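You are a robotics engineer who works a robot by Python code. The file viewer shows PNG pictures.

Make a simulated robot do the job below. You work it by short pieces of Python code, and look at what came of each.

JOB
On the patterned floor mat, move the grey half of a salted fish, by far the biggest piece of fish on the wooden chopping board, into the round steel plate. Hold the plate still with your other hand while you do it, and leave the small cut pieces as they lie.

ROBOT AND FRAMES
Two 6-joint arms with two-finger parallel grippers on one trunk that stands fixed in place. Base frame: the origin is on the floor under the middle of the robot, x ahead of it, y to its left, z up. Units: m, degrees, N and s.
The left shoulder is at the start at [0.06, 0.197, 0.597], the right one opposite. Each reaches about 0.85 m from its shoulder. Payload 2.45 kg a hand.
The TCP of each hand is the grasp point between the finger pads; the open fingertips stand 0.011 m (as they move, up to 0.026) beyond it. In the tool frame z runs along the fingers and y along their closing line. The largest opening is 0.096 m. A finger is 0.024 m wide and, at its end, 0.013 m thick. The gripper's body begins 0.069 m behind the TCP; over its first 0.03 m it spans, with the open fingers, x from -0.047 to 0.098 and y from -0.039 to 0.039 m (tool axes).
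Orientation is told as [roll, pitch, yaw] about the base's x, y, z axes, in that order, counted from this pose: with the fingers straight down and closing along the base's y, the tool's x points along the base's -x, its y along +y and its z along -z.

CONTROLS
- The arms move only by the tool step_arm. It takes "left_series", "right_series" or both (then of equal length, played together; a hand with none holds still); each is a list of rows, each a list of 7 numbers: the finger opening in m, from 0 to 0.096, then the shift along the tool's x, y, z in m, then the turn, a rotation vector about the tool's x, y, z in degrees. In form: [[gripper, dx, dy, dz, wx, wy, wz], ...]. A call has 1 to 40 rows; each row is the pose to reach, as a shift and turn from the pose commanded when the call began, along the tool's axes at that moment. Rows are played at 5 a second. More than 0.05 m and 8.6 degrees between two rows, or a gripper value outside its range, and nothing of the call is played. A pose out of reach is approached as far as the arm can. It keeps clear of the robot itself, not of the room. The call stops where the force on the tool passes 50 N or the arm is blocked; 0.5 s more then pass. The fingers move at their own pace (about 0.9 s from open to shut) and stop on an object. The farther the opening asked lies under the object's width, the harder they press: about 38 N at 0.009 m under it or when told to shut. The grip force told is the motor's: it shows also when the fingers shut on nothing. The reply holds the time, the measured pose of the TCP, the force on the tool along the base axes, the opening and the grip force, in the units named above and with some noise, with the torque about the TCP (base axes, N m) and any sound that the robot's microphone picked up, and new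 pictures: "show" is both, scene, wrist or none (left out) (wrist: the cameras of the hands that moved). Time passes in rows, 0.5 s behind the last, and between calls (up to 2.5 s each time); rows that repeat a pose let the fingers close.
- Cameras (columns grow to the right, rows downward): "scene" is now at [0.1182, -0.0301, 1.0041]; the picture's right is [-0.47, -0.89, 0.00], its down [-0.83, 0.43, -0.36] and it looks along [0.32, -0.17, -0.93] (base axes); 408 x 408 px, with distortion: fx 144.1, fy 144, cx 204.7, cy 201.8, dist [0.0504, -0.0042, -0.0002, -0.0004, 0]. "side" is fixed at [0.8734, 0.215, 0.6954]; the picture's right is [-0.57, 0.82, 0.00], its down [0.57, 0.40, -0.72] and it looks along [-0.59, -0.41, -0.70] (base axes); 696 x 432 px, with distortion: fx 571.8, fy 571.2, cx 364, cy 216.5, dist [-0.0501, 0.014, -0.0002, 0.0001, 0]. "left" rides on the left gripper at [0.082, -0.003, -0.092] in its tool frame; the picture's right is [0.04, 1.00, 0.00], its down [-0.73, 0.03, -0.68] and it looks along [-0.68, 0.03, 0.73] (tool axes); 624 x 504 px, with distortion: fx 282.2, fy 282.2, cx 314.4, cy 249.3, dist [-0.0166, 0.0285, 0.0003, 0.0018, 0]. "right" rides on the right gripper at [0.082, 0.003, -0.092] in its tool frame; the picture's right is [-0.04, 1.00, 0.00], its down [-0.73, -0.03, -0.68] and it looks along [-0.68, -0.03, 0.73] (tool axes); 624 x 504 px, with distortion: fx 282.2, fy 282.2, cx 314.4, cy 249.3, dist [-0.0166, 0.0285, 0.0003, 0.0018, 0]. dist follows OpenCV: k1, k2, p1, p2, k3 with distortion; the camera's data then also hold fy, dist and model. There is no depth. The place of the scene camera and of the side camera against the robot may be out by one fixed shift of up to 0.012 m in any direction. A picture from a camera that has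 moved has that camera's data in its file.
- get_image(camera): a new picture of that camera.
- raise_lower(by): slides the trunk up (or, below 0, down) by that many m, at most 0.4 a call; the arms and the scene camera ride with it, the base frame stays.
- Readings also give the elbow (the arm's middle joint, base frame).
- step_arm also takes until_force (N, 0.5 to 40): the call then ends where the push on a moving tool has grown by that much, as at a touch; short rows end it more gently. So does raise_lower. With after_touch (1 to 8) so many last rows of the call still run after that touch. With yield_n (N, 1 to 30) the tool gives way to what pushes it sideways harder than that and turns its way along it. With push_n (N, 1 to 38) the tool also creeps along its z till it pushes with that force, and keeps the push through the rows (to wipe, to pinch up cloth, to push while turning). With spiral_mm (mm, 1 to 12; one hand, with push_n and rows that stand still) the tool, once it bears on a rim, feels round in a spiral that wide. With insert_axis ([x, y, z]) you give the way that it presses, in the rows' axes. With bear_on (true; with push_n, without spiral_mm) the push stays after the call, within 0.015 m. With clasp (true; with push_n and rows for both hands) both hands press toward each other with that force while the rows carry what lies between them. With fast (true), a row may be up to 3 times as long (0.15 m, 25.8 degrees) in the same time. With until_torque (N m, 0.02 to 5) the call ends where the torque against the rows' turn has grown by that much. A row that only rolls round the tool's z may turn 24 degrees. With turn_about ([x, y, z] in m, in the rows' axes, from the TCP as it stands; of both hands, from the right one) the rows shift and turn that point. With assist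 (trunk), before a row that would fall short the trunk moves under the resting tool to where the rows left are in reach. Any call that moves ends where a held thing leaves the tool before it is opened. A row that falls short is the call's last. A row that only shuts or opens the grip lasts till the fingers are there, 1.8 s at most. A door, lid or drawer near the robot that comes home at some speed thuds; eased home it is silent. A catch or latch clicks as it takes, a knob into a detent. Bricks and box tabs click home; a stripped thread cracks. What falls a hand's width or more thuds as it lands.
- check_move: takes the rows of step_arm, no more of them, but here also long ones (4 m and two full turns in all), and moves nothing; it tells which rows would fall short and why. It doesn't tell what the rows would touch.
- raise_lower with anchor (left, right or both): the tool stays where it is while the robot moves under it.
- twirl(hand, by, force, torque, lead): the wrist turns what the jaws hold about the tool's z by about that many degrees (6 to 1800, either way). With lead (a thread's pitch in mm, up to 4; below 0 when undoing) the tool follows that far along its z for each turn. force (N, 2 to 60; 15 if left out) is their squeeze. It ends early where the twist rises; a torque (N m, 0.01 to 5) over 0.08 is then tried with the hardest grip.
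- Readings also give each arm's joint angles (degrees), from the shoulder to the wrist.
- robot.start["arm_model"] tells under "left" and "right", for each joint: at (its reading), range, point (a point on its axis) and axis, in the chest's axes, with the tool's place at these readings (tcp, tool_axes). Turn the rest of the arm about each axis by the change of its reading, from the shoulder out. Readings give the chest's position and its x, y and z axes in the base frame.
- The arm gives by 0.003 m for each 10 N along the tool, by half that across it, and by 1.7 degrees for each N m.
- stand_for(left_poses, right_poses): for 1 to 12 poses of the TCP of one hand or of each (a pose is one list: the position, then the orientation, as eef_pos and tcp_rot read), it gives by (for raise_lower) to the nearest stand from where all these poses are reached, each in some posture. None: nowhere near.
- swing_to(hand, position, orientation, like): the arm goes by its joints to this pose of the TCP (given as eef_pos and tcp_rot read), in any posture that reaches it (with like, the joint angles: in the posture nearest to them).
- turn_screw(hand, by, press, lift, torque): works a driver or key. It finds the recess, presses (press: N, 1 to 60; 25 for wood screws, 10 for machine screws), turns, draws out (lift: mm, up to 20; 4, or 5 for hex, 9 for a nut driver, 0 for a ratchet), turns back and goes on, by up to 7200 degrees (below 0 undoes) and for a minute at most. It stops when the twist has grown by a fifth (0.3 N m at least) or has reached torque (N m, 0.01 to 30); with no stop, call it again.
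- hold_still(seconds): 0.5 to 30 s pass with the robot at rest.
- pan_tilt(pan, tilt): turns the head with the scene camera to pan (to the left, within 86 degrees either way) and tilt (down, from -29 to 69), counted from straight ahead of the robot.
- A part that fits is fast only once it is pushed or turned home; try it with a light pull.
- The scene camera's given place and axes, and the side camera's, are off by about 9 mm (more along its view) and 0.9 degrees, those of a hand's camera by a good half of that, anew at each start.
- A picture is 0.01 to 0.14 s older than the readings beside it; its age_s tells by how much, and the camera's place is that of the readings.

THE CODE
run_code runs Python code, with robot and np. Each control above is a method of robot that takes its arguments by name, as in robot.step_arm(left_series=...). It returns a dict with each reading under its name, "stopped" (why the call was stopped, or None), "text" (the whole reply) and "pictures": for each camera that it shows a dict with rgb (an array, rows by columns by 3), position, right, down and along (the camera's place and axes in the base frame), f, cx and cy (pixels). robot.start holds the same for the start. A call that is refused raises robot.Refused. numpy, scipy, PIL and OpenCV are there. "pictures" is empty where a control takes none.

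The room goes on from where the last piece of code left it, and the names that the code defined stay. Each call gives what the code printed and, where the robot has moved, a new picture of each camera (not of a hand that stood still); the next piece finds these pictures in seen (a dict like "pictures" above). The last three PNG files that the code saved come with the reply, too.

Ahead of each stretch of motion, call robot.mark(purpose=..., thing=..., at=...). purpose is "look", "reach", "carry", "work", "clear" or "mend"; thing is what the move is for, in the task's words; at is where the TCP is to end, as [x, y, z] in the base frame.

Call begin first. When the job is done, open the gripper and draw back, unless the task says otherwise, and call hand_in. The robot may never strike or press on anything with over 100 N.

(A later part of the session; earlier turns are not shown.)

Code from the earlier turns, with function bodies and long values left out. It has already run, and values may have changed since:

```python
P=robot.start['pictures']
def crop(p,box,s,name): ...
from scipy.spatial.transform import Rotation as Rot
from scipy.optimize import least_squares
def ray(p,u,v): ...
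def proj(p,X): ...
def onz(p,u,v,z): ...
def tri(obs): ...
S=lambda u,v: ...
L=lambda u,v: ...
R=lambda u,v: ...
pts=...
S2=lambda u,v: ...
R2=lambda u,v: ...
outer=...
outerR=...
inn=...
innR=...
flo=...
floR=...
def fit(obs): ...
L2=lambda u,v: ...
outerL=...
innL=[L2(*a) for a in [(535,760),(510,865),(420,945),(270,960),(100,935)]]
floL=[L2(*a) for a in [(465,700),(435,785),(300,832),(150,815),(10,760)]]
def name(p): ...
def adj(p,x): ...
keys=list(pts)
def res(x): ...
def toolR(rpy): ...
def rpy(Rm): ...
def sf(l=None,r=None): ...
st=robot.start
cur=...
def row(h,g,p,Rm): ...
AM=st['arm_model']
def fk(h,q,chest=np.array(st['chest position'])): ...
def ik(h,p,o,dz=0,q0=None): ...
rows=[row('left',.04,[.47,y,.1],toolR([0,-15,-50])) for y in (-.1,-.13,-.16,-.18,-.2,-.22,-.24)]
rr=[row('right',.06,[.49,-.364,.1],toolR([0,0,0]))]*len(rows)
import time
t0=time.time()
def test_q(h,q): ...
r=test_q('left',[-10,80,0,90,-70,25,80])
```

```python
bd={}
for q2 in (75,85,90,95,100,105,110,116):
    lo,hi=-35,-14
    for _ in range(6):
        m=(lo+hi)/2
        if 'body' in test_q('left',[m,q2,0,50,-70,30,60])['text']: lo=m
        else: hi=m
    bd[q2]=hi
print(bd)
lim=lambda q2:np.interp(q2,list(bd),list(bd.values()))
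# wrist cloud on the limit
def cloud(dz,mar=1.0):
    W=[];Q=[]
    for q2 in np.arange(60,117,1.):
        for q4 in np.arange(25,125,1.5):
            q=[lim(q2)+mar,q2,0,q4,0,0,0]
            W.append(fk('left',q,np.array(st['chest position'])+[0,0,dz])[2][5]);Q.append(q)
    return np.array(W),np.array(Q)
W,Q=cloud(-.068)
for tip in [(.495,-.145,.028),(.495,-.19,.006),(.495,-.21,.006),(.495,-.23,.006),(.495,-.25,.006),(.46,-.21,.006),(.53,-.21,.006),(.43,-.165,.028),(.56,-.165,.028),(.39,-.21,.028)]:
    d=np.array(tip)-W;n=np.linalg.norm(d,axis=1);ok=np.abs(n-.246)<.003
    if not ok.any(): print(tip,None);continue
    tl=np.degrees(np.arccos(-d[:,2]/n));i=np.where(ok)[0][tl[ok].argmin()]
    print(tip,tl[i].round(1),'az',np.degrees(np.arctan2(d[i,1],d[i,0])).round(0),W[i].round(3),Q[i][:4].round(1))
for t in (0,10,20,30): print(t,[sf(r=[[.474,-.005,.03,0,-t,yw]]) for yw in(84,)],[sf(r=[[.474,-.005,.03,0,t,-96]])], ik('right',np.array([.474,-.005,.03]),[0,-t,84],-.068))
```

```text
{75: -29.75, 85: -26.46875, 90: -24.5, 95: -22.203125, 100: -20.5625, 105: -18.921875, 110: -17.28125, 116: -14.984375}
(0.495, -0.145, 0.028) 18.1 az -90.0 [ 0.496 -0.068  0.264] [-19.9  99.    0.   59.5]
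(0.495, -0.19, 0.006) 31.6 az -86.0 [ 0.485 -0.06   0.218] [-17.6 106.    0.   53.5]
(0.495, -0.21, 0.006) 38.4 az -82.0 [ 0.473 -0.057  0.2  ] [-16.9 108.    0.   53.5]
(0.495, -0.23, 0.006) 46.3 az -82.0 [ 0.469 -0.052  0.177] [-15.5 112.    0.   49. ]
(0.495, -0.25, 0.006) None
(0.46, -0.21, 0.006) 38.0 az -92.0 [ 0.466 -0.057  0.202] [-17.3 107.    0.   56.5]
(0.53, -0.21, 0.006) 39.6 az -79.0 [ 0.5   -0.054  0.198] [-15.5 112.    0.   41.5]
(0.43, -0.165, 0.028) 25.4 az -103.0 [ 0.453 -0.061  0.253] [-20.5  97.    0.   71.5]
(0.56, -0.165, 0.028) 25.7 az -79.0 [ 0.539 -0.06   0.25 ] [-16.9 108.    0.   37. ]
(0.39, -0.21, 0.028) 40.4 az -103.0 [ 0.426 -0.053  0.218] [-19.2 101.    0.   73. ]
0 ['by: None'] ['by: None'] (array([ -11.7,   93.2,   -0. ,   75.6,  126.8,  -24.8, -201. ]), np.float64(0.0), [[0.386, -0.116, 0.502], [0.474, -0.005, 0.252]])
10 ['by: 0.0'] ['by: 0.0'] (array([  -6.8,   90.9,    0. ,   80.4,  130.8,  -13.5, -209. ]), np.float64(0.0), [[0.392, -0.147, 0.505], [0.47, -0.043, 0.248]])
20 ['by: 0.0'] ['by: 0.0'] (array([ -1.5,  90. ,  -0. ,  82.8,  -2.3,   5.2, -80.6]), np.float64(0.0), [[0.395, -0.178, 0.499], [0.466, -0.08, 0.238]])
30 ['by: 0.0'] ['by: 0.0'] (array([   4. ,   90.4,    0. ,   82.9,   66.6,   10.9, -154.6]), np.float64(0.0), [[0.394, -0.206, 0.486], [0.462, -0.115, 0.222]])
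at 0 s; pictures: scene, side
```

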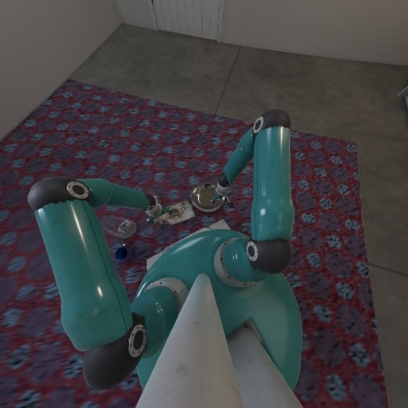

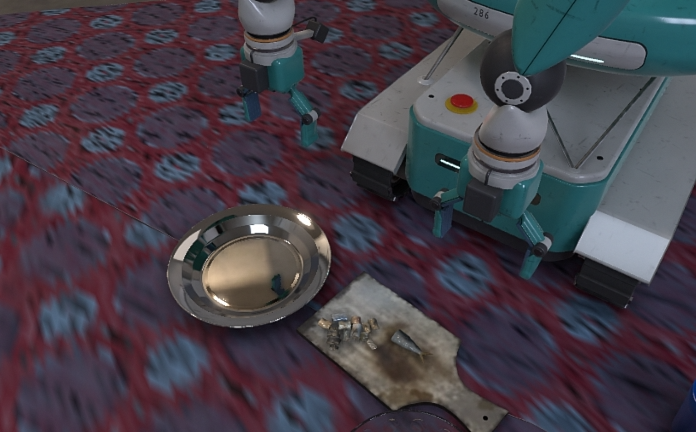

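```python
def allik(h,p,o,dz):
    out=[]
    for q5,q6 in((-90,25),(90,25),(-90,-25),(90,-25),(0,25),(0,-25)):
        q,e,_=ik(h,np.array(p),o,dz,[-10,95,0,70,q5,q6,0])
        q=((q+180)%360-180).round(0)
        if e<.5 and not any(np.abs(q-a).max()<3 for a in out): out.append(q)
    return [list(map(int,a)) for a in out]
def tcp_from_tip(tip,o,ext=.024): return np.array(tip)-toolR(o)[:,2]*ext
for o in ([0,30,84],[0,38,84],[0,44,84],[0,0,-96],[0,10,-96]):
    print('pick',o,allik('left',tcp_from_tip([.475,-.013,.018],o),o,-.07))
for o,tip in (([0,44,98],[.495,-.225,.014]),([0,44,90],[.495,-.225,.014]),([0,44,84],[.48,-.225,.014]),([0,44,90],[.48,-.225,.014]),([0,44,90],[.48,-.225,.06]),([0,44,84],[.48,-.12,.06]),([0,47,90],[.48,-.235,.014]),([0,39,90],[.48,-.212,.014])):
    p=tcp_from_tip(tip,o);a=allik('left',p,o,-.07)
    print('place',o,tip,a,'limit',lim(a[0][1]).round(1),sf(l=[list(map(float,p))+o]))
print(proj(P['right'],[[.474,-.016,.008],[.474,-.016,.018],[.463,-.016,.013],[.485,-.017,.013]]))
crop(P['right'],(535,170,620,215),14,'a.png')
crop(P['side'],(410,130,570,290),6,'b.png')
crop(P['side'],(220,0,350,160),6,'c.png')
```

```text
pick [0, 30, 84] [[3, 90, 0, 78, 33, 18, 50], [3, 90, 0, 78, -147, -18, -130]]
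pick [0, 38, 84] [[7, 92, 0, 74, 43, 26, 37], [7, 92, 0, 75, -137, -26, -143]]
pick [0, 44, 84] [[10, 94, 0, 71, 46, 32, 32], [10, 94, 0, 71, -134, -32, -148]]
pick [0, 0, -96] [[-14, 92, 0, 76, -50, 26, -34], [-14, 92, 0, 76, 130, -26, 146]]
pick [0, 10, -96] [[-20, 96, 0, 69, -53, 37, -28], [-20, 96, 0, 69, 127, -37, 152]]
place [0, 44, 98] [0.495, -0.225, 0.014] [[-16, 109, 0, 52, 75, 22, 42], [-16, 109, 0, 52, -105, -22, -138]] limit -17.6 by: None
place [0, 44, 90] [0.495, -0.225, 0.014] [[-16, 112, 0, 42, 53, 29, 58], [-16, 112, 0, 42, -127, -29, -122]] limit -16.5 by: None
place [0, 44, 84] [0.48, -0.225, 0.014] [[-16, 113, 0, 40, 47, 34, 59], [-16, 113, 0, 40, -133, -34, -121]] limit -16.1 by: None
place [0, 44, 90] [0.48, -0.225, 0.014] [[-16, 110, 0, 49, 61, 27, 50], [-16, 110, 0, 49, -119, -27, -130]] limit -17.3 by: None
place [0, 44, 90] [0.48, -0.225, 0.06] [[-18, 101, 0, 62, 68, 24, 43], [-18, 101, 0, 62, -112, -24, -137]] limit -20.2 by: None
place [0, 44, 84] [0.48, -0.12, 0.06] [[-5, 94, 0, 72, 56, 29, 37], [-5, 94, 0, 72, -124, -29, -144]] limit -22.7 by: 0.0
place [0, 47, 90] [0.48, -0.235, 0.014] [[-16, 112, 0, 46, 63, 29, 48], [-16, 112, 0, 46, -117, -29, -132]] limit -16.5 by: None
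place [0, 39, 90] [0.48, -0.212, 0.014] [[-17, 107, 0, 53, 53, 23, 57], [-17, 107, 0, 53, -126, -23, -123]] limit -18.3 by: None
[[551.21368556 188.2203728 ]
 [556.84327518 192.80004135]
 [559.5822248  181.73993867]
 [547.79796877 198.83982382]]
at 0 s; pictures: scene, side, a.png, b.png, c.png
```

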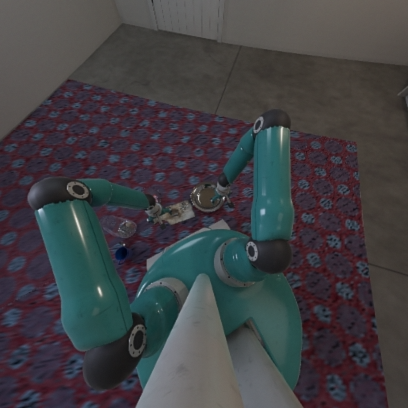

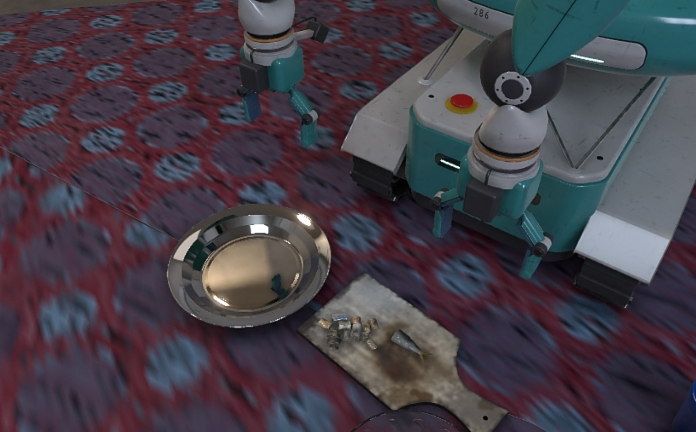

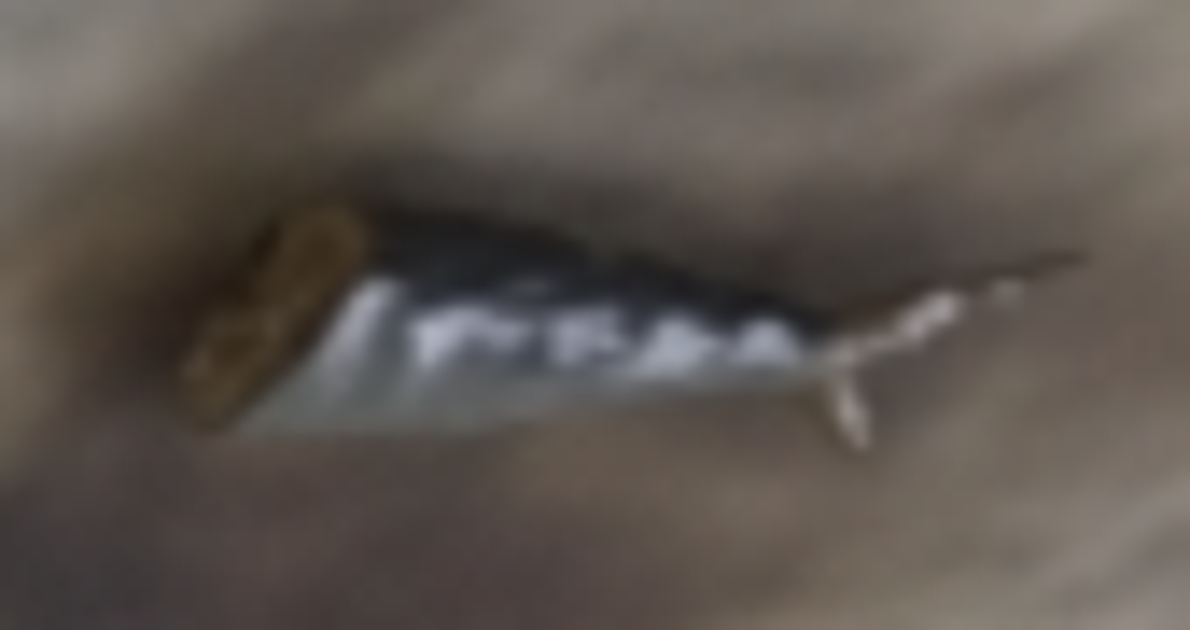

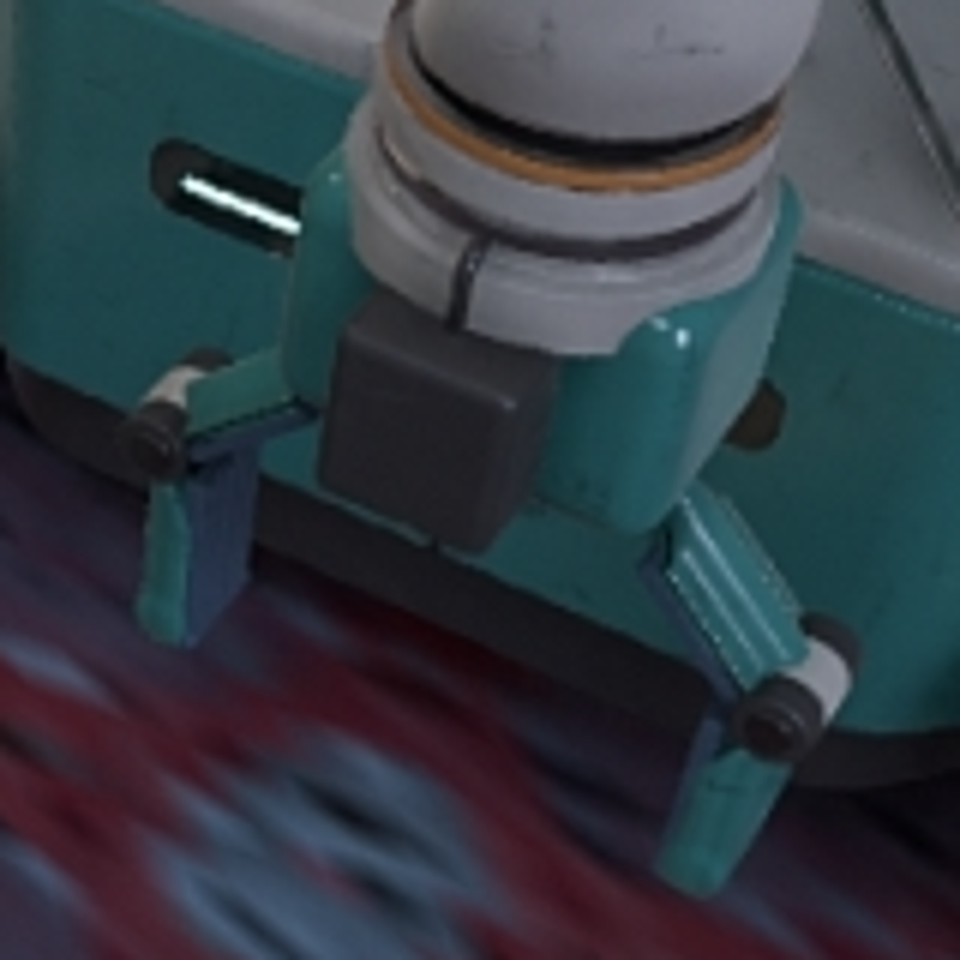

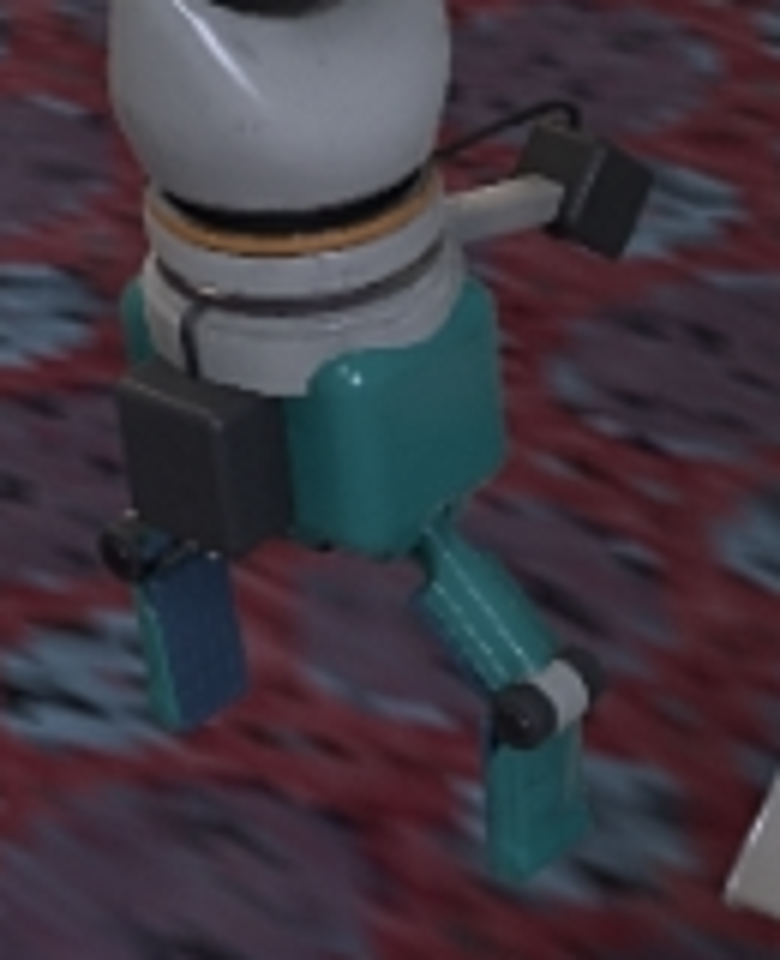

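```python
robot.mark(purpose='reach',thing='round steel plate and the half of salted fish',at=[0.375,-0.284,0.132])
r=robot.raise_lower(by=-0.071);print(r['text'])
def sync(r,hs=('left','right')):
    for h in hs: cur[h]=(np.array(r[h+'_eef_pos']),toolR(r[h+'_tcp_rot']))
sync(r);last=r
P1={k:robot.get_image(camera=k)['pictures'][k] for k in('left','right','side')}
```

```text
clock: 1.4
left_eef_pos: [0.4322, 0.071, 0.1429]
left_tcp_rot: [-0.1, 0.1, 0.1]
left_contact_force: [-0.2, 0.9, -0.3]
left_torque: [-0.02, 0.03, 0.05]
left_grip_width: 0.0963
left_gripper_force: 0.1
left_joint angles: [-9.7, 68.5, 0.0, 108.0, -70.9, 20.9, 79.9]
left_elbow: [0.3799, 0.1792, 0.6294]
right_eef_pos: [0.3769, -0.2835, 0.1325]
right_tcp_rot: [0.0, -0.1, 0.0]
right_contact_force: [-0.1, 0.1, 0.2]
right_torque: [-0.03, -0.02, -0.03]
right_grip_width: 0.096
right_gripper_force: 0.0
right_joint angles: [23.8, 56.9, 0.0, 121.1, 71.7, -19.3, -95.8]
right_elbow: [0.3349, -0.3608, 0.628]
trunk travel left (down, up): [-0.001, 0.589]
chest position: [0.0003, 0.0005, 0.5243]
chest axes: [[1.0, -0.0002, -0.0008], [0.0002, 1.0, 0.0], [0.0008, 0.0, 1.0]]
head pan, tilt: [-27.7, 68.8]
at 1 s; pictures: scene, right, left, side
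```

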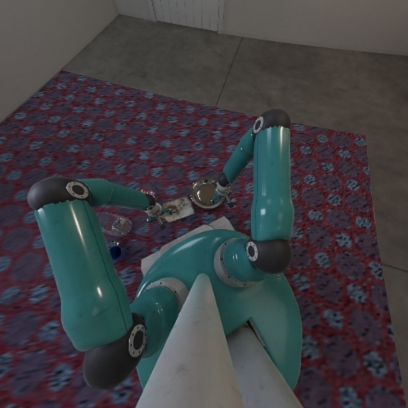

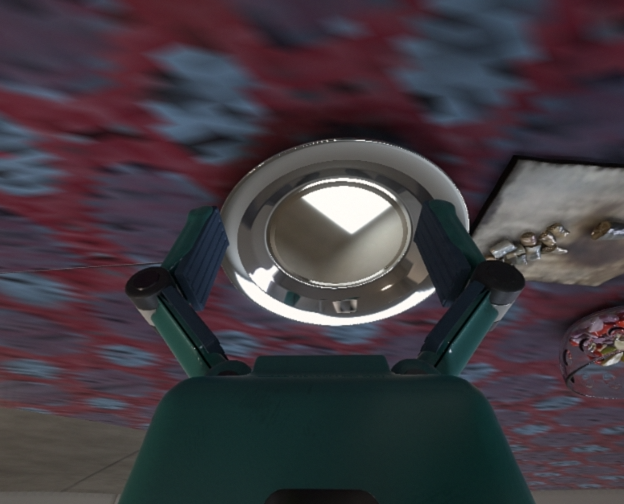

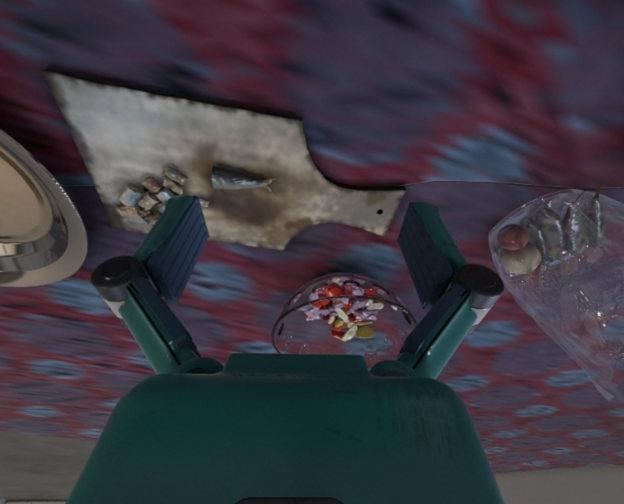

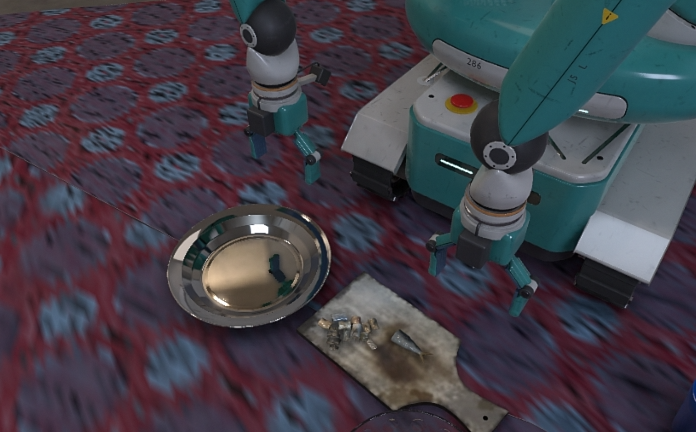

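```python
DZ=-.071-.0025
CH=np.array(st['chest position'])+[0,0,DZ]
print(fk('left',last['left_joint angles'],CH)[0],fk('right',last['right_joint angles'],CH)[0])
def tcp_from_corner(c,o,ext=.0255):
    Rm=toolR(o);return np.array(c)-Rm[:,2]*ext+Rm[:,0]*.012
og=[0,45,84]
pre=tcp_from_corner([.476,-.004,.055],og)
qa=np.array(last['left_joint angles']);qb=ik('left',pre,og,DZ,[10,90,0,75,46,32,32])[0];print(pre,qb)
way=[fk('left',qa+(qb-qa)*s,CH)[:2] for s in np.linspace(0,1,9)[1:]]
for p,Rm in way:print(p.round(3),rpy(Rm).round(0))
base=[row('left',.045,*w) for w in way]+[row('left',.045,tcp_from_corner([.476,-.007,.008],og),toolR(og)),row('left',.02,tcp_from_corner([.476,-.02,.06],og),toolR(og))]
for x_,o in((.49,[0,43,94]),(.49,[0,45,94]),(.48,[0,45,90]),(.495,[0,45,98]),(.49,[0,47,96])):
    ys=[-.205,-.21,-.215,-.22,-.225,-.23,-.235]
    rows=base+[row('left',.02,tcp_from_corner([x_,-.19,.05],o),toolR(o))]+[row('left',.02,tcp_from_corner([x_,y,.004],o),toolR(o)) for y in ys]
    rr=[row('right',.06,[.495,-.367,.03],toolR([0,0,0]))]*len(rows)
    print(x_,o,'rows 12.. =',ys,robot.check_move(left_series=rows,right_series=rr)['text'])
```

```text
[0.43208732 0.07078278 0.14305254] [ 0.37609346 -0.28363227  0.13182915]
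[0.47699782 0.00549365 0.0815165 ] [ 8.5 85.9  0.  80.5 49.5 32.  29.7]
[0.423 0.077 0.129] [ 0.  5. 10.]
[0.414 0.076 0.117] [ 0. 11. 20.]
[0.408 0.069 0.106] [ 1. 17. 31.]
[0.406 0.057 0.098] [ 1. 23. 41.]
[0.412 0.042 0.092] [ 1. 29. 51.]
[0.425 0.026 0.088] [ 0. 34. 62.]
[0.447 0.013 0.085] [ 0. 40. 73.]
[0.477 0.006 0.082] [-0. 45. 84.]
0.49 [0, 43, 94] rows 12.. = [-0.205, -0.21, -0.215, -0.22, -0.225, -0.23, -0.235] left hand would fall short: row 17, 18 (row 17: the arm would meet the robot's body; short by 0.005 m and 0.0 degrees; no clear posture reaches the last pose from here; with assist the robot looks for a place from which the rows are in reach)
0.49 [0, 45, 94] rows 12.. = [-0.205, -0.21, -0.215, -0.22, -0.225, -0.23, -0.235] left hand would fall short: row 18 (row 18: the arm would meet the robot's body; short by 0.005 m and 0.0 degrees; no clear posture reaches the last pose from here; with assist the robot looks for a place from which the rows are in reach)
0.48 [0, 45, 90] rows 12.. = [-0.205, -0.21, -0.215, -0.22, -0.225, -0.23, -0.235] left hand would fall short: row 18 (row 18: the arm would meet the robot's body; short by 0.005 m and 0.0 degrees; no clear posture reaches the last pose from here; with assist the robot looks for a place from which the rows are in reach)
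0.495 [0, 45, 98] rows 12.. = [-0.205, -0.21, -0.215, -0.22, -0.225, -0.23, -0.235] left hand would fall short: row 18 (row 18: the arm would meet the robot's body; short by 0.006 m and 0.0 degrees; no clear posture reaches the last pose from here; it does with the tool turned by [-9.0, -9.0, 7.0] degrees about the base axes; with assist the robot looks for a place from which the rows are in reach)
0.49 [0, 47, 96] rows 12.. = [-0.205, -0.21, -0.215, -0.22, -0.225, -0.23, -0.235] every row is in reach
at 1 s; pictures: scene, side
```

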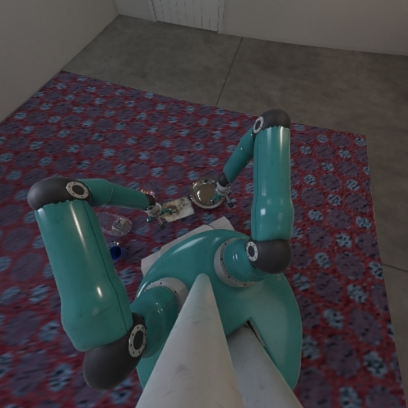

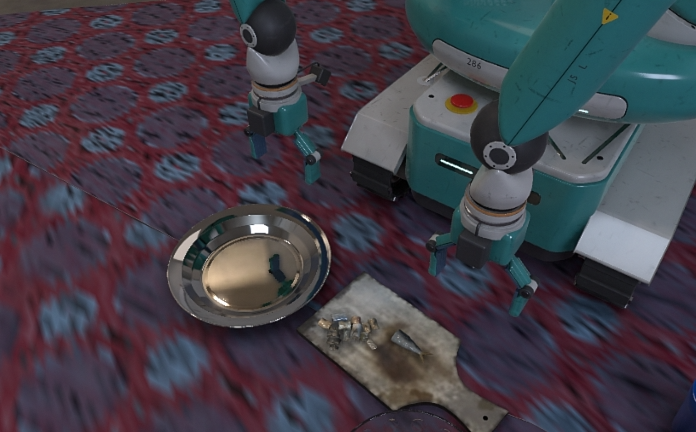

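```python
from scipy.spatial.transform import Slerp
def ease(n,a=.25):
    t=np.linspace(0,1,n+1)[1:];v=1/(1-a)
    return np.where(t<a,v*t*t/(2*a),np.where(t>1-a,1-v*(1-t)**2/(2*a),v*(t-a/2)))
def slerp(A,B,s): return A@Rot.from_rotvec(Rot.from_matrix(A.T@B).as_rotvec()*s).as_matrix()
def plan(bl,n=18):
    out=[]
    for s in ease(n):
        pj,Rj,_=fk('left',qa+(qb-qa)*s,CH)
        pl=cur['left'][0]*(1-s)+pre*s
        out.append((.096+(.045-.096)*s,pj*bl+pl*(1-bl),toolR([0,45*s,84*s])))
    return out
for bl in(0,.3,.6):
    q=qa;qs=[]
    for g,p,Rm in plan(bl):
        q=ik('left',p,rpy(Rm),DZ,q)[0];qs.append(q)
    qs=np.array(qs);print(bl,qs[:,5].min(),np.abs(np.diff(qs,axis=0)).max(0),qs[-1])
```

```text
0 21.1 [ 1.8  1.6  0.   4.  10.3  2.5  5.2] [ 8.5 85.9  0.  80.5 49.5 32.  29.7]
0.3 21.1 [ 1.7  1.5  0.   3.3 10.   2.   4.7] [ 8.5 85.9  0.  80.5 49.5 32.  29.8]
0.6 21.0 [1.5 1.3 0.  2.7 9.6 1.4 4.2] [ 8.5 85.9 -0.  80.5 49.4 32.  29.8]
at 1 s; pictures: none, as the robot has not moved
```

```python
def play(left=None,right=None,check=True,**kw):
    a={}
    if left:a['left_series']=[row('left',*w) for w in left]
    if right:a['right_series']=[row('right',*w) for w in right]
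    if check:
        t=robot.check_move(**a)['text']
        if 'every row is in reach' not in t: raise Exception(t)
    r=robot.step_arm(**a,**kw)
    for h,w in(('left',left),('right',right)):
        if w:
            if r['stopped']: sync(r,[h])
            else: cur[h]=(np.array(w[-1][1]),w[-1][2])
    global last;last=r
    print('stopped',r['stopped'],'t',r['clock'])
    print('\n'.join(l for l in r['text'].split('\n') if not any(k in l for k in('elbow','chest ax','head pan','clock'))))
    return r
pr=np.array([.494,-.366,.075]);p0=cur['right'][0]
Rw=[(.096+(.07-.096)*s,p0+(pr-p0)*np.array([s,s,s*s]),toolR([0,0,0])) for s in ease(18)]
robot.mark(purpose='reach',thing='rim of the round steel plate (right hand), half of salted fish (left hand)',at=list(map(float,pr)))
r=play(left=plan(0),right=Rw)
P2={k:robot.get_image(camera=k)['pictures'][k] for k in('left','right','side')};r2=r
```

```text
stopped None t 5.9
left_eef_pos: [0.4777, 0.0046, 0.0834]
left_tcp_rot: [-0.2, 45.1, 83.8]
left_contact_force: [0.1, -0.4, 1.5]
left_torque: [0.02, -0.05, 0.03]
left_grip_width: 0.046
left_gripper_force: 0.2
left_joint angles: [8.4, 85.8, 0.0, 80.6, 49.7, 31.9, 29.5]
right_eef_pos: [0.4938, -0.3652, 0.0762]
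right_tcp_rot: [-0.1, 0.0, 0.0]
right_contact_force: [0.4, 0.0, -0.2]
right_torque: [-0.01, 0.01, 0.03]
right_grip_width: 0.0706
right_gripper_force: 0.0
right_joint angles: [28.5, 70.5, 0.0, 81.2, 134.8, -25.3, -167.8]
left joints allow a turn about the tool's z of: [200.0, -140.0]
right joints allow a turn about the tool's z of: [340.0, 0.0]
trunk travel left (down, up): [-0.001, 0.589]
chest position: [0.0003, 0.0005, 0.5243]
at 6 s; pictures: scene, right, left, side
```

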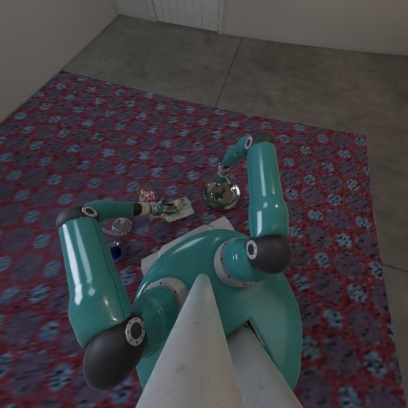

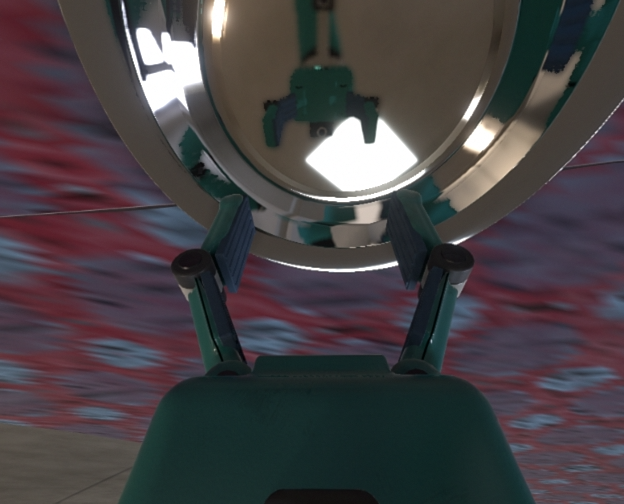

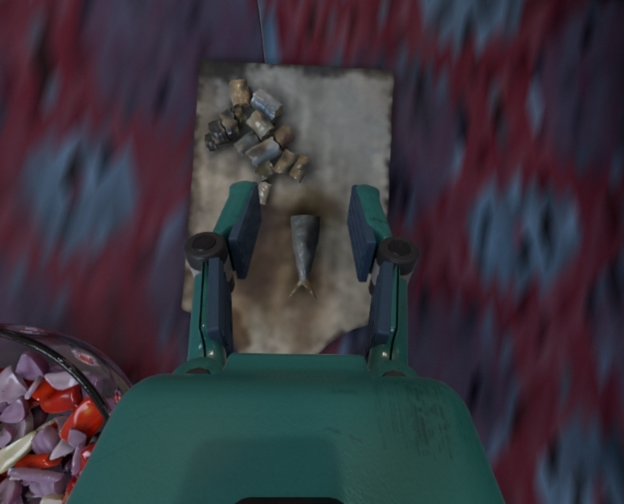

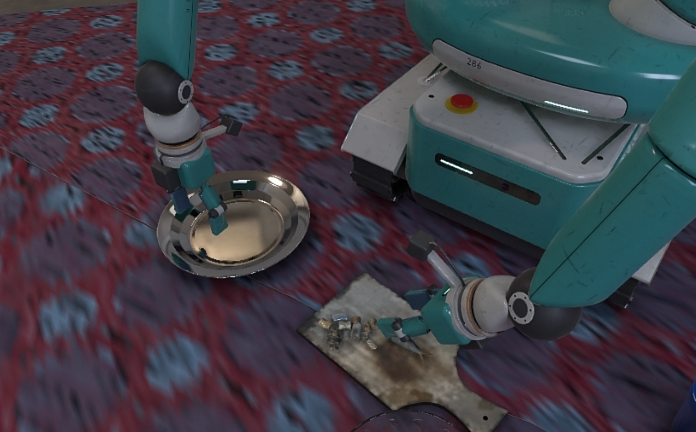

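```python
print(r2['text'])
P3={k:robot.get_image(camera=k)['pictures'][k] for k in('right','side','scene')}
print(np.abs(P3['side']['rgb'].astype(float)-P2['side']['rgb'])[160:290,140:330].mean())
crop(P3['side'],(135,150,335,300),6,'a.png')
crop(P3['right'],(0,0,624,300),2,'b.png')
crop(P3['scene'],(120,150,280,270),7,'c.png')
```

```text
clock: 5.9
left_eef_pos: [0.4777, 0.0046, 0.0834]
left_tcp_rot: [-0.2, 45.1, 83.8]
left_contact_force: [0.1, -0.4, 1.5]
left_torque: [0.02, -0.05, 0.03]
left_grip_width: 0.046
left_gripper_force: 0.2
left_joint angles: [8.4, 85.8, 0.0, 80.6, 49.7, 31.9, 29.5]
left_elbow: [0.3933, 0.2406, 0.4998]
right_eef_pos: [0.4938, -0.3652, 0.0762]
right_tcp_rot: [-0.1, 0.0, 0.0]
right_contact_force: [0.4, 0.0, -0.2]
right_torque: [-0.01, 0.01, 0.03]
right_grip_width: 0.0706
right_gripper_force: 0.0
right_joint angles: [28.5, 70.5, 0.0, 81.2, 134.8, -25.3, -167.8]
right_elbow: [0.3485, -0.3708, 0.5456]
left joints allow a turn about the tool's z of: [200.0, -140.0]
right joints allow a turn about the tool's z of: [340.0, 0.0]
trunk travel left (down, up): [-0.001, 0.589]
chest position: [0.0003, 0.0005, 0.5243]
chest axes: [[1.0, -0.0001, -0.0007], [0.0001, 1.0, 0.0], [0.0007, 0.0, 1.0]]
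head pan, tilt: [-27.7, 68.8]
0.8007557354925776
at 6 s; pictures: a.png, b.png, c.png
```

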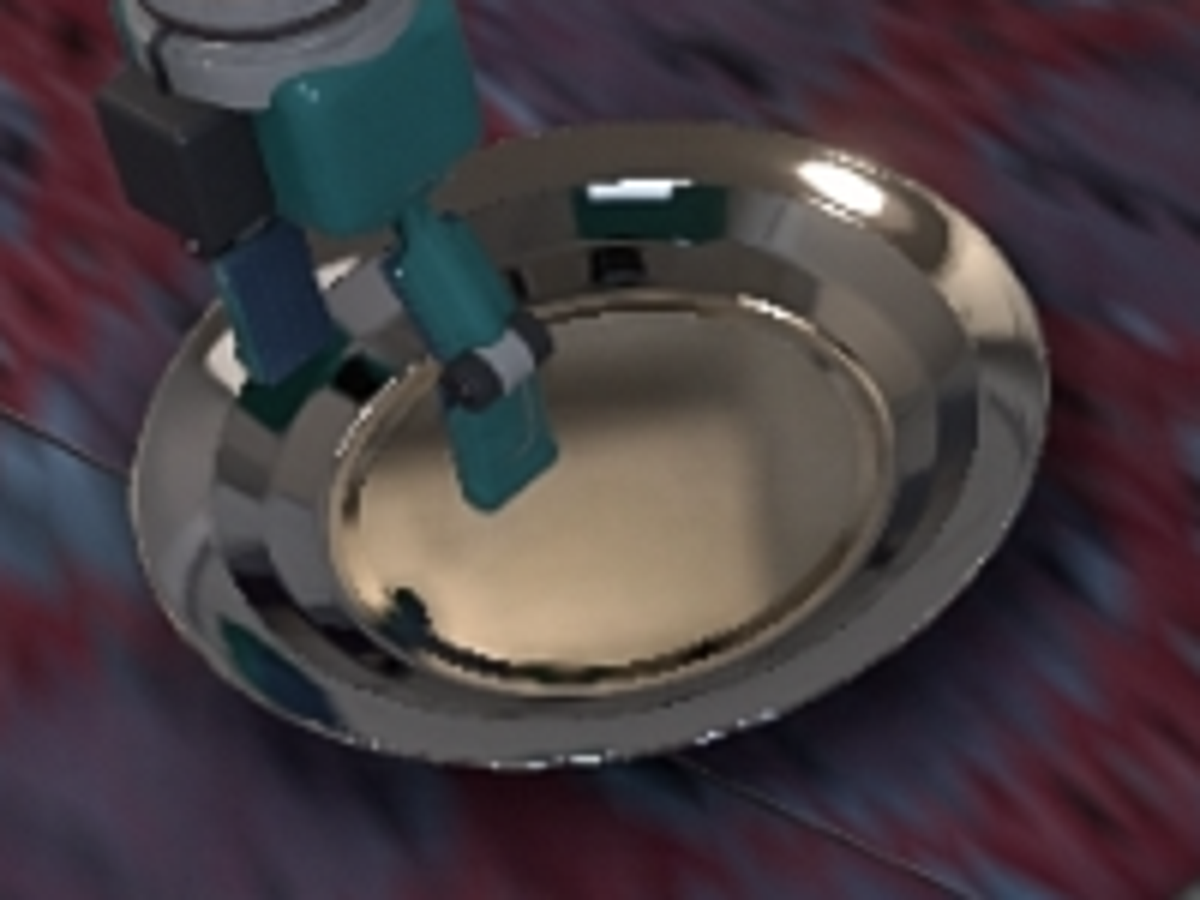

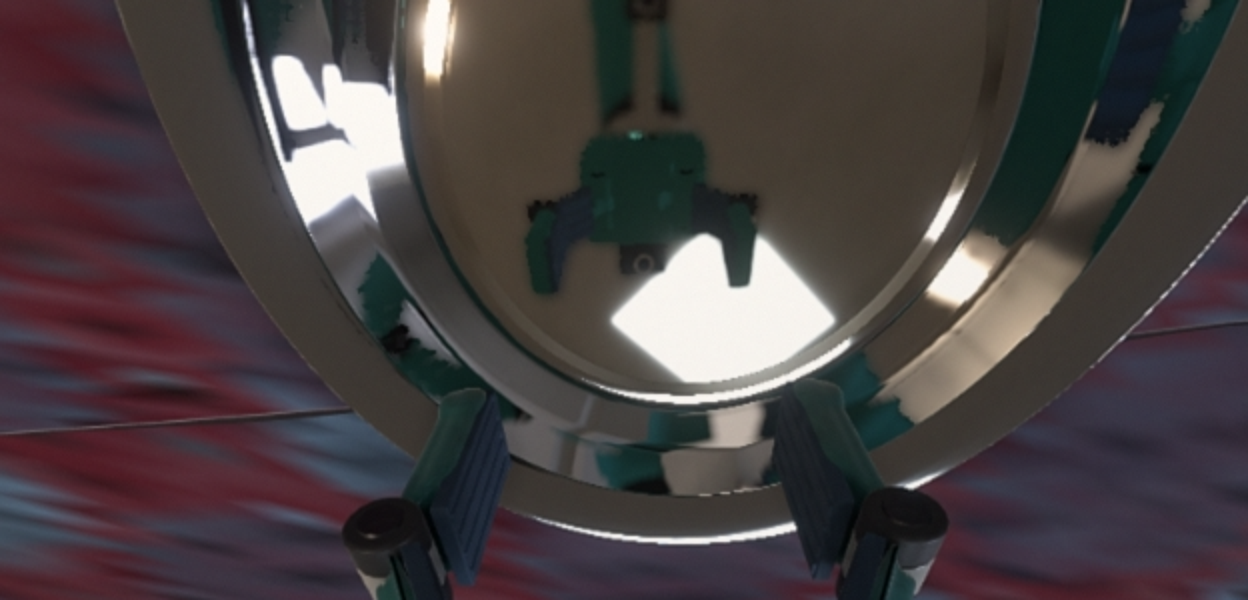

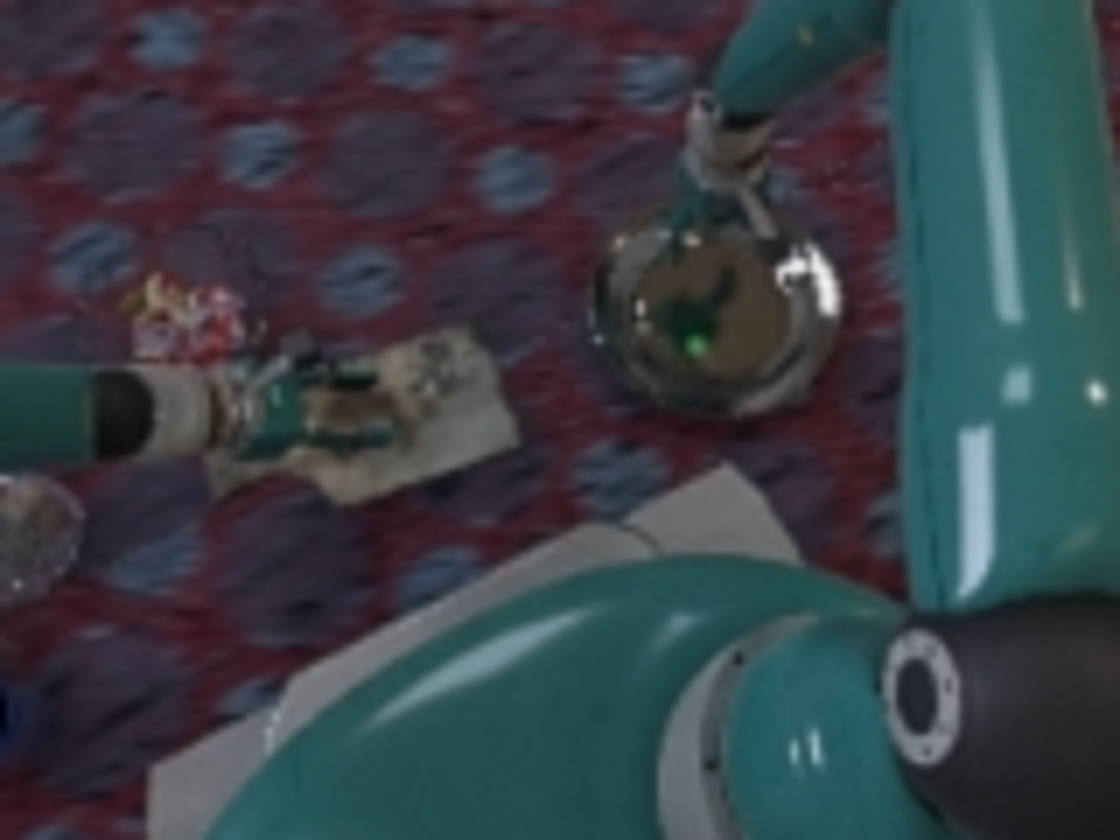

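```python
crop(P2['left'],(170,50,430,340),4,'a.png')
crop(P1['left'],(30,55,430,265),3,'b.png')
crop(P2['left'],(220,170,400,310),7,'c.png')
print(ray(P3['right'],643/2-.25,264/2-.25))
```

```text
(array([ 0.4106, -0.3615,  0.1677]), array([ 0.34279689,  0.00733461, -0.93938091]))
at 6 s; pictures: a.png, b.png, c.png
```

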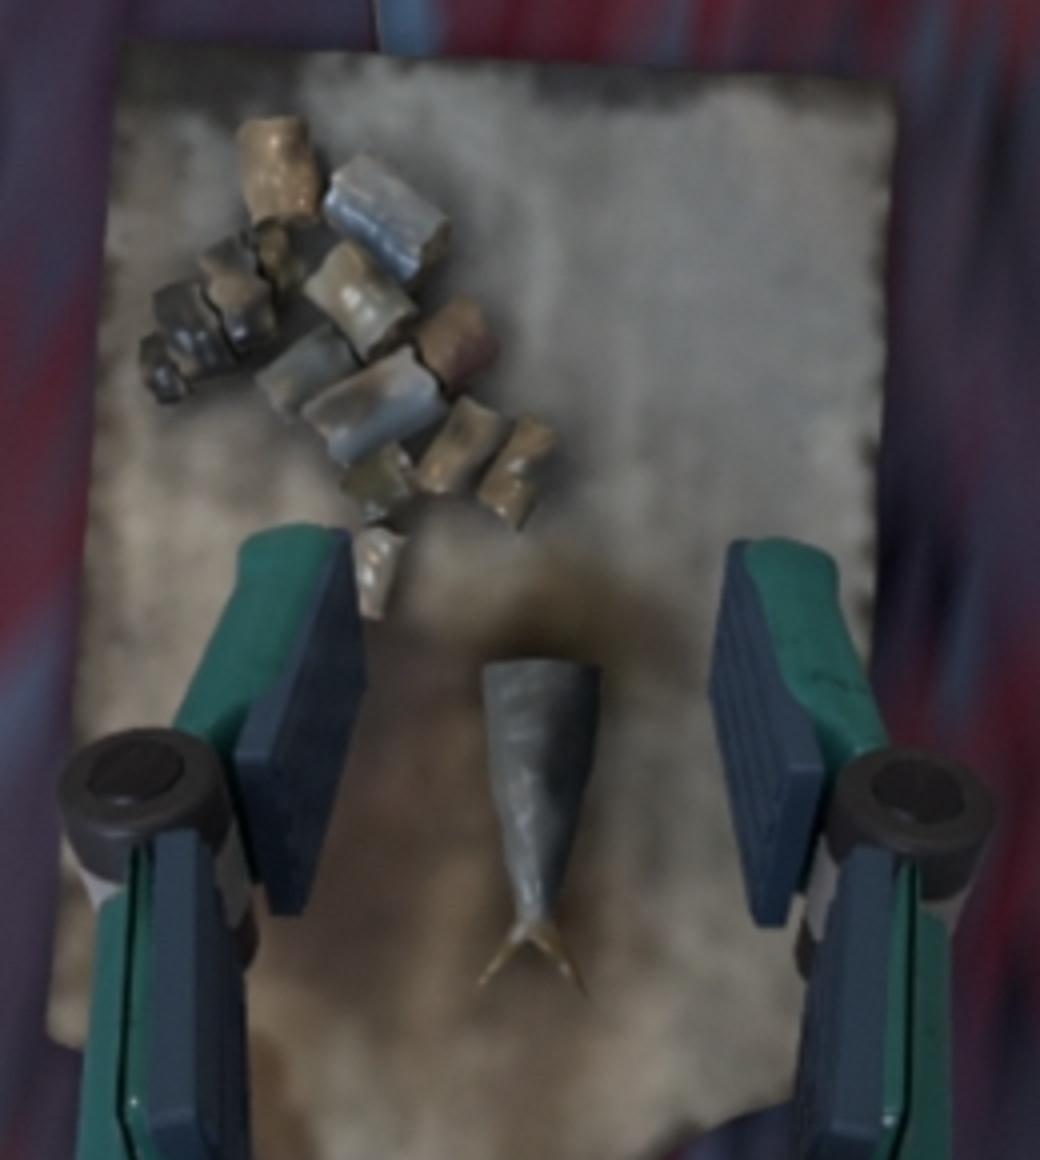

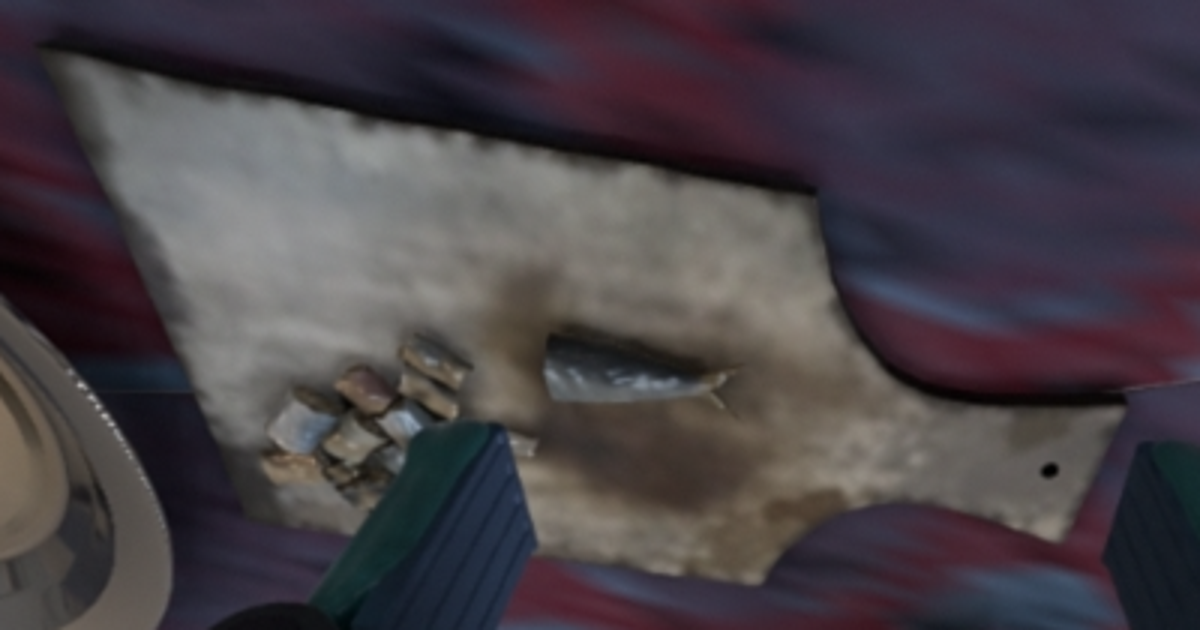

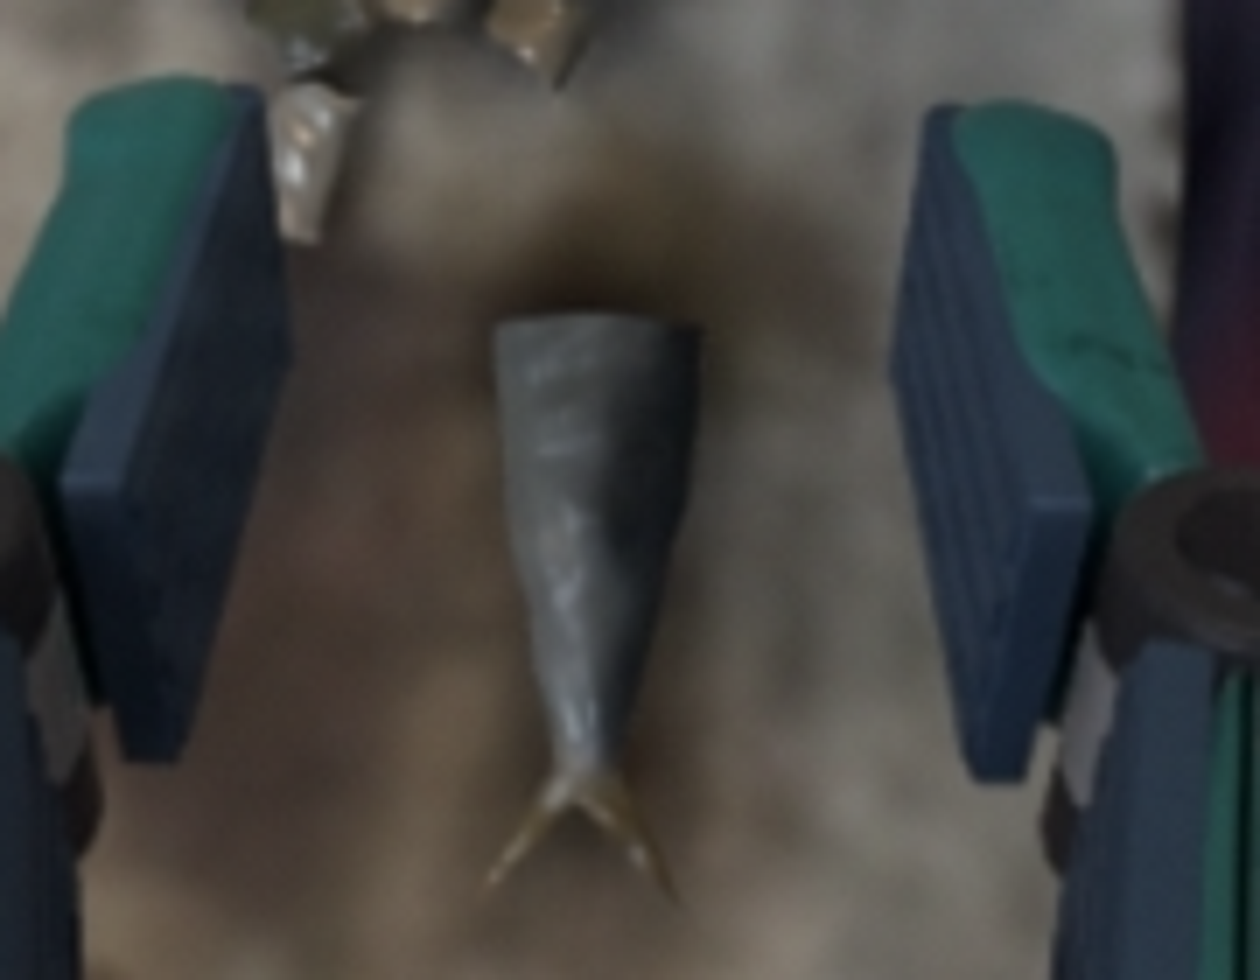

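```python
def mk(p,x0,y0,s): return lambda u,v:(p,x0+(u+.5)/s-.5,y0+(v+.5)/s-.5)
A2=mk(P2['left'],170,50,4);A1=mk(P1['left'],30,55,3);A7=mk(P2['left'],220,170,7)
S3=mk(P3['side'],135,150,6);R3=mk(P3['right'],0,0,2)
pt={k:list(v) for k,v in pts.items()}
pt['corner1']+=[A2(897,80),A1(38,46)];pt['corner2']+=[A1(817,195)];pt['hole']+=[A1(1049,470)]
pt['corner3']+=[A2(47,1040),A1(762,584)];pt['corner4']+=[A2(122,43),A1(247,517)]
pt['tailfork']+=[A7(582,780),A1(704,386)];pt['tail1']+=[A7(682,908),A1(748,364)];pt['tail2']+=[A7(480,900),A1(735,418)]
pt['cut a']+=[A7(703,327),A1(549,335)];pt['cut b']+=[A7(495,324),A1(552,399)]
cold=[outer+outerR+outerL,inn+innR+innL,flo+floR+floL]
cnew=[[S3(*a) for a in[(130,495),(160,385),(215,300),(520,135),(660,120),(820,143),(950,205),(1025,290),(1050,390),(1015,520),(900,645),(750,728),(550,770),(370,750),(230,690),(155,600)]]+[R3(*a) for a in[(118,0),(163,125),(230,265),(300,360),(400,445),(560,527),(700,545),(930,483),(1110,355),(1240,212)]],
[S3(*a) for a in[(212,490),(240,385),(630,180),(780,193),(900,255),(975,370),(940,520),(800,650),(570,715),(380,690),(250,610)]]+[R3(*a) for a in[(213,0),(260,140),(330,285),(420,395),(560,475),(680,495),(910,430),(1090,275),(1170,150),(1238,0)]],
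[S3(*a) for a in[(330,510),(370,405),(630,290),(780,310),(870,380),(893,460),(840,585),(720,665),(570,697),(430,665),(355,595)]]+[R3(*a) for a in[(400,20),(405,140),(440,260),(510,350),(600,395),(690,405),(840,350),(950,245),(1015,110),(1032,10)]]]
pics=[P,P1,P2,P3]
def name(p): return [k for D in pics for k in D if D[k] is p][0]
def adj(p,x):
    q=dict(p);B=np.array([p['right'],p['down'],p['along']]).T
    q['position']=p['position']+B@x[:3];B2=B@Rot.from_rotvec(x[3:]).as_matrix()
    q['right'],q['down'],q['along']=B2.T
    return q
# pad corners (left camera): symmetric about the tool's axes, 24 mm wide, gap known
Tl=(np.array(r2['left_eef_pos']),toolR(r2['left_tcp_rot']))
padobs=[(A7(265,92),.0118,-.023),(A7(293,360),-.0118,-.023),(A7(925,110),.0118,.023),(A7(890,375),-.0118,.023)]
NS=['side','left','right']
def res(x):
    ca={}
    def C(p):
        if id(p) not in ca: i=NS.index(name(p));ca[id(p)]=adj(p,x[6*i:6*i+6])
        return ca[id(p)]
    r=list(x[:3]/.008)+list(x[3:6]/np.radians(.6))+list(x[6:9]/.003)+list(x[9:12]/np.radians(.35))+list(x[12:15]/.003)+list(x[15:18]/np.radians(.35))
    for c,cs in((x[18:20],cold),(x[26:28],cnew)):
      for j,ob in enumerate(cs):
        z,rad=x[20+2*j:22+2*j]
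        r+=[(np.linalg.norm(onz(C(o[0]),o[1],o[2],z)[:2]-c)-rad)/.0015 for o in ob]
    for o,a,b in padobs: r+=list(proj(C(o[0]),Tl[0]+Tl[1]@[a,b,x[28]])[0]-o[1:])
    r.append((x[28]-.0235)/.001)
    for j,k in enumerate(keys):
        X=x[29+3*j:32+3*j]
        for o in pt[k]: r+=list((proj(C(o[0]),X)[0]-o[1:])/(1 if 'cut' not in k else 2))
    zs=x[29:].reshape(-1,3)[:5,2];r+=list((zs-zs.mean())/.0005)
    return np.array(r)
x0=np.r_[np.zeros(18),.49,-.264,.03,.123,.026,.103,.006,.077,.44,-.35,.0235,np.concatenate([tri(pt[k])[0] for k in keys])]
s=least_squares(res,x0,loss='soft_l1',x_scale=.001)
x=s.x;print(x[:18].reshape(3,6).round(4),x[18:29].round(4),np.abs(s.fun).max(),np.sqrt((s.fun**2).mean()))
for j,k in enumerate(keys):print(k,x[29+3*j:32+3*j].round(4))
CAL={n:x[6*i:6*i+6].copy() for i,n in enumerate(NS)}
```

```text
[[-0.007  -0.0025  0.0144 -0.0134  0.0009 -0.0056]
 [ 0.0041  0.0027 -0.0032 -0.0065  0.0002  0.0003]
 [ 0.0004  0.0039 -0.0036  0.0011 -0.0015 -0.011 ]] [ 0.4967 -0.2639  0.026   0.1236  0.0209  0.104  -0.      0.0782  0.4468
 -0.3452  0.0236] 2.1004091573387416 0.641216306976866
corner1 [ 0.4027 -0.1177  0.0063]
corner2 [0.4266 0.0642 0.0063]
hole [0.5118 0.1432 0.0064]
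corner3 [0.5681 0.045  0.0065]
corner4 [ 0.5436 -0.1347  0.0062]
tailfork [0.481  0.0313 0.0133]
tail1 [0.4728 0.0441 0.0139]
tail2 [0.4914 0.0408 0.0131]
cut a [ 0.4662 -0.0129  0.0126]
cut b [ 0.4861 -0.0144  0.0151]
at 6 s; pictures: none, as the robot has not moved
```

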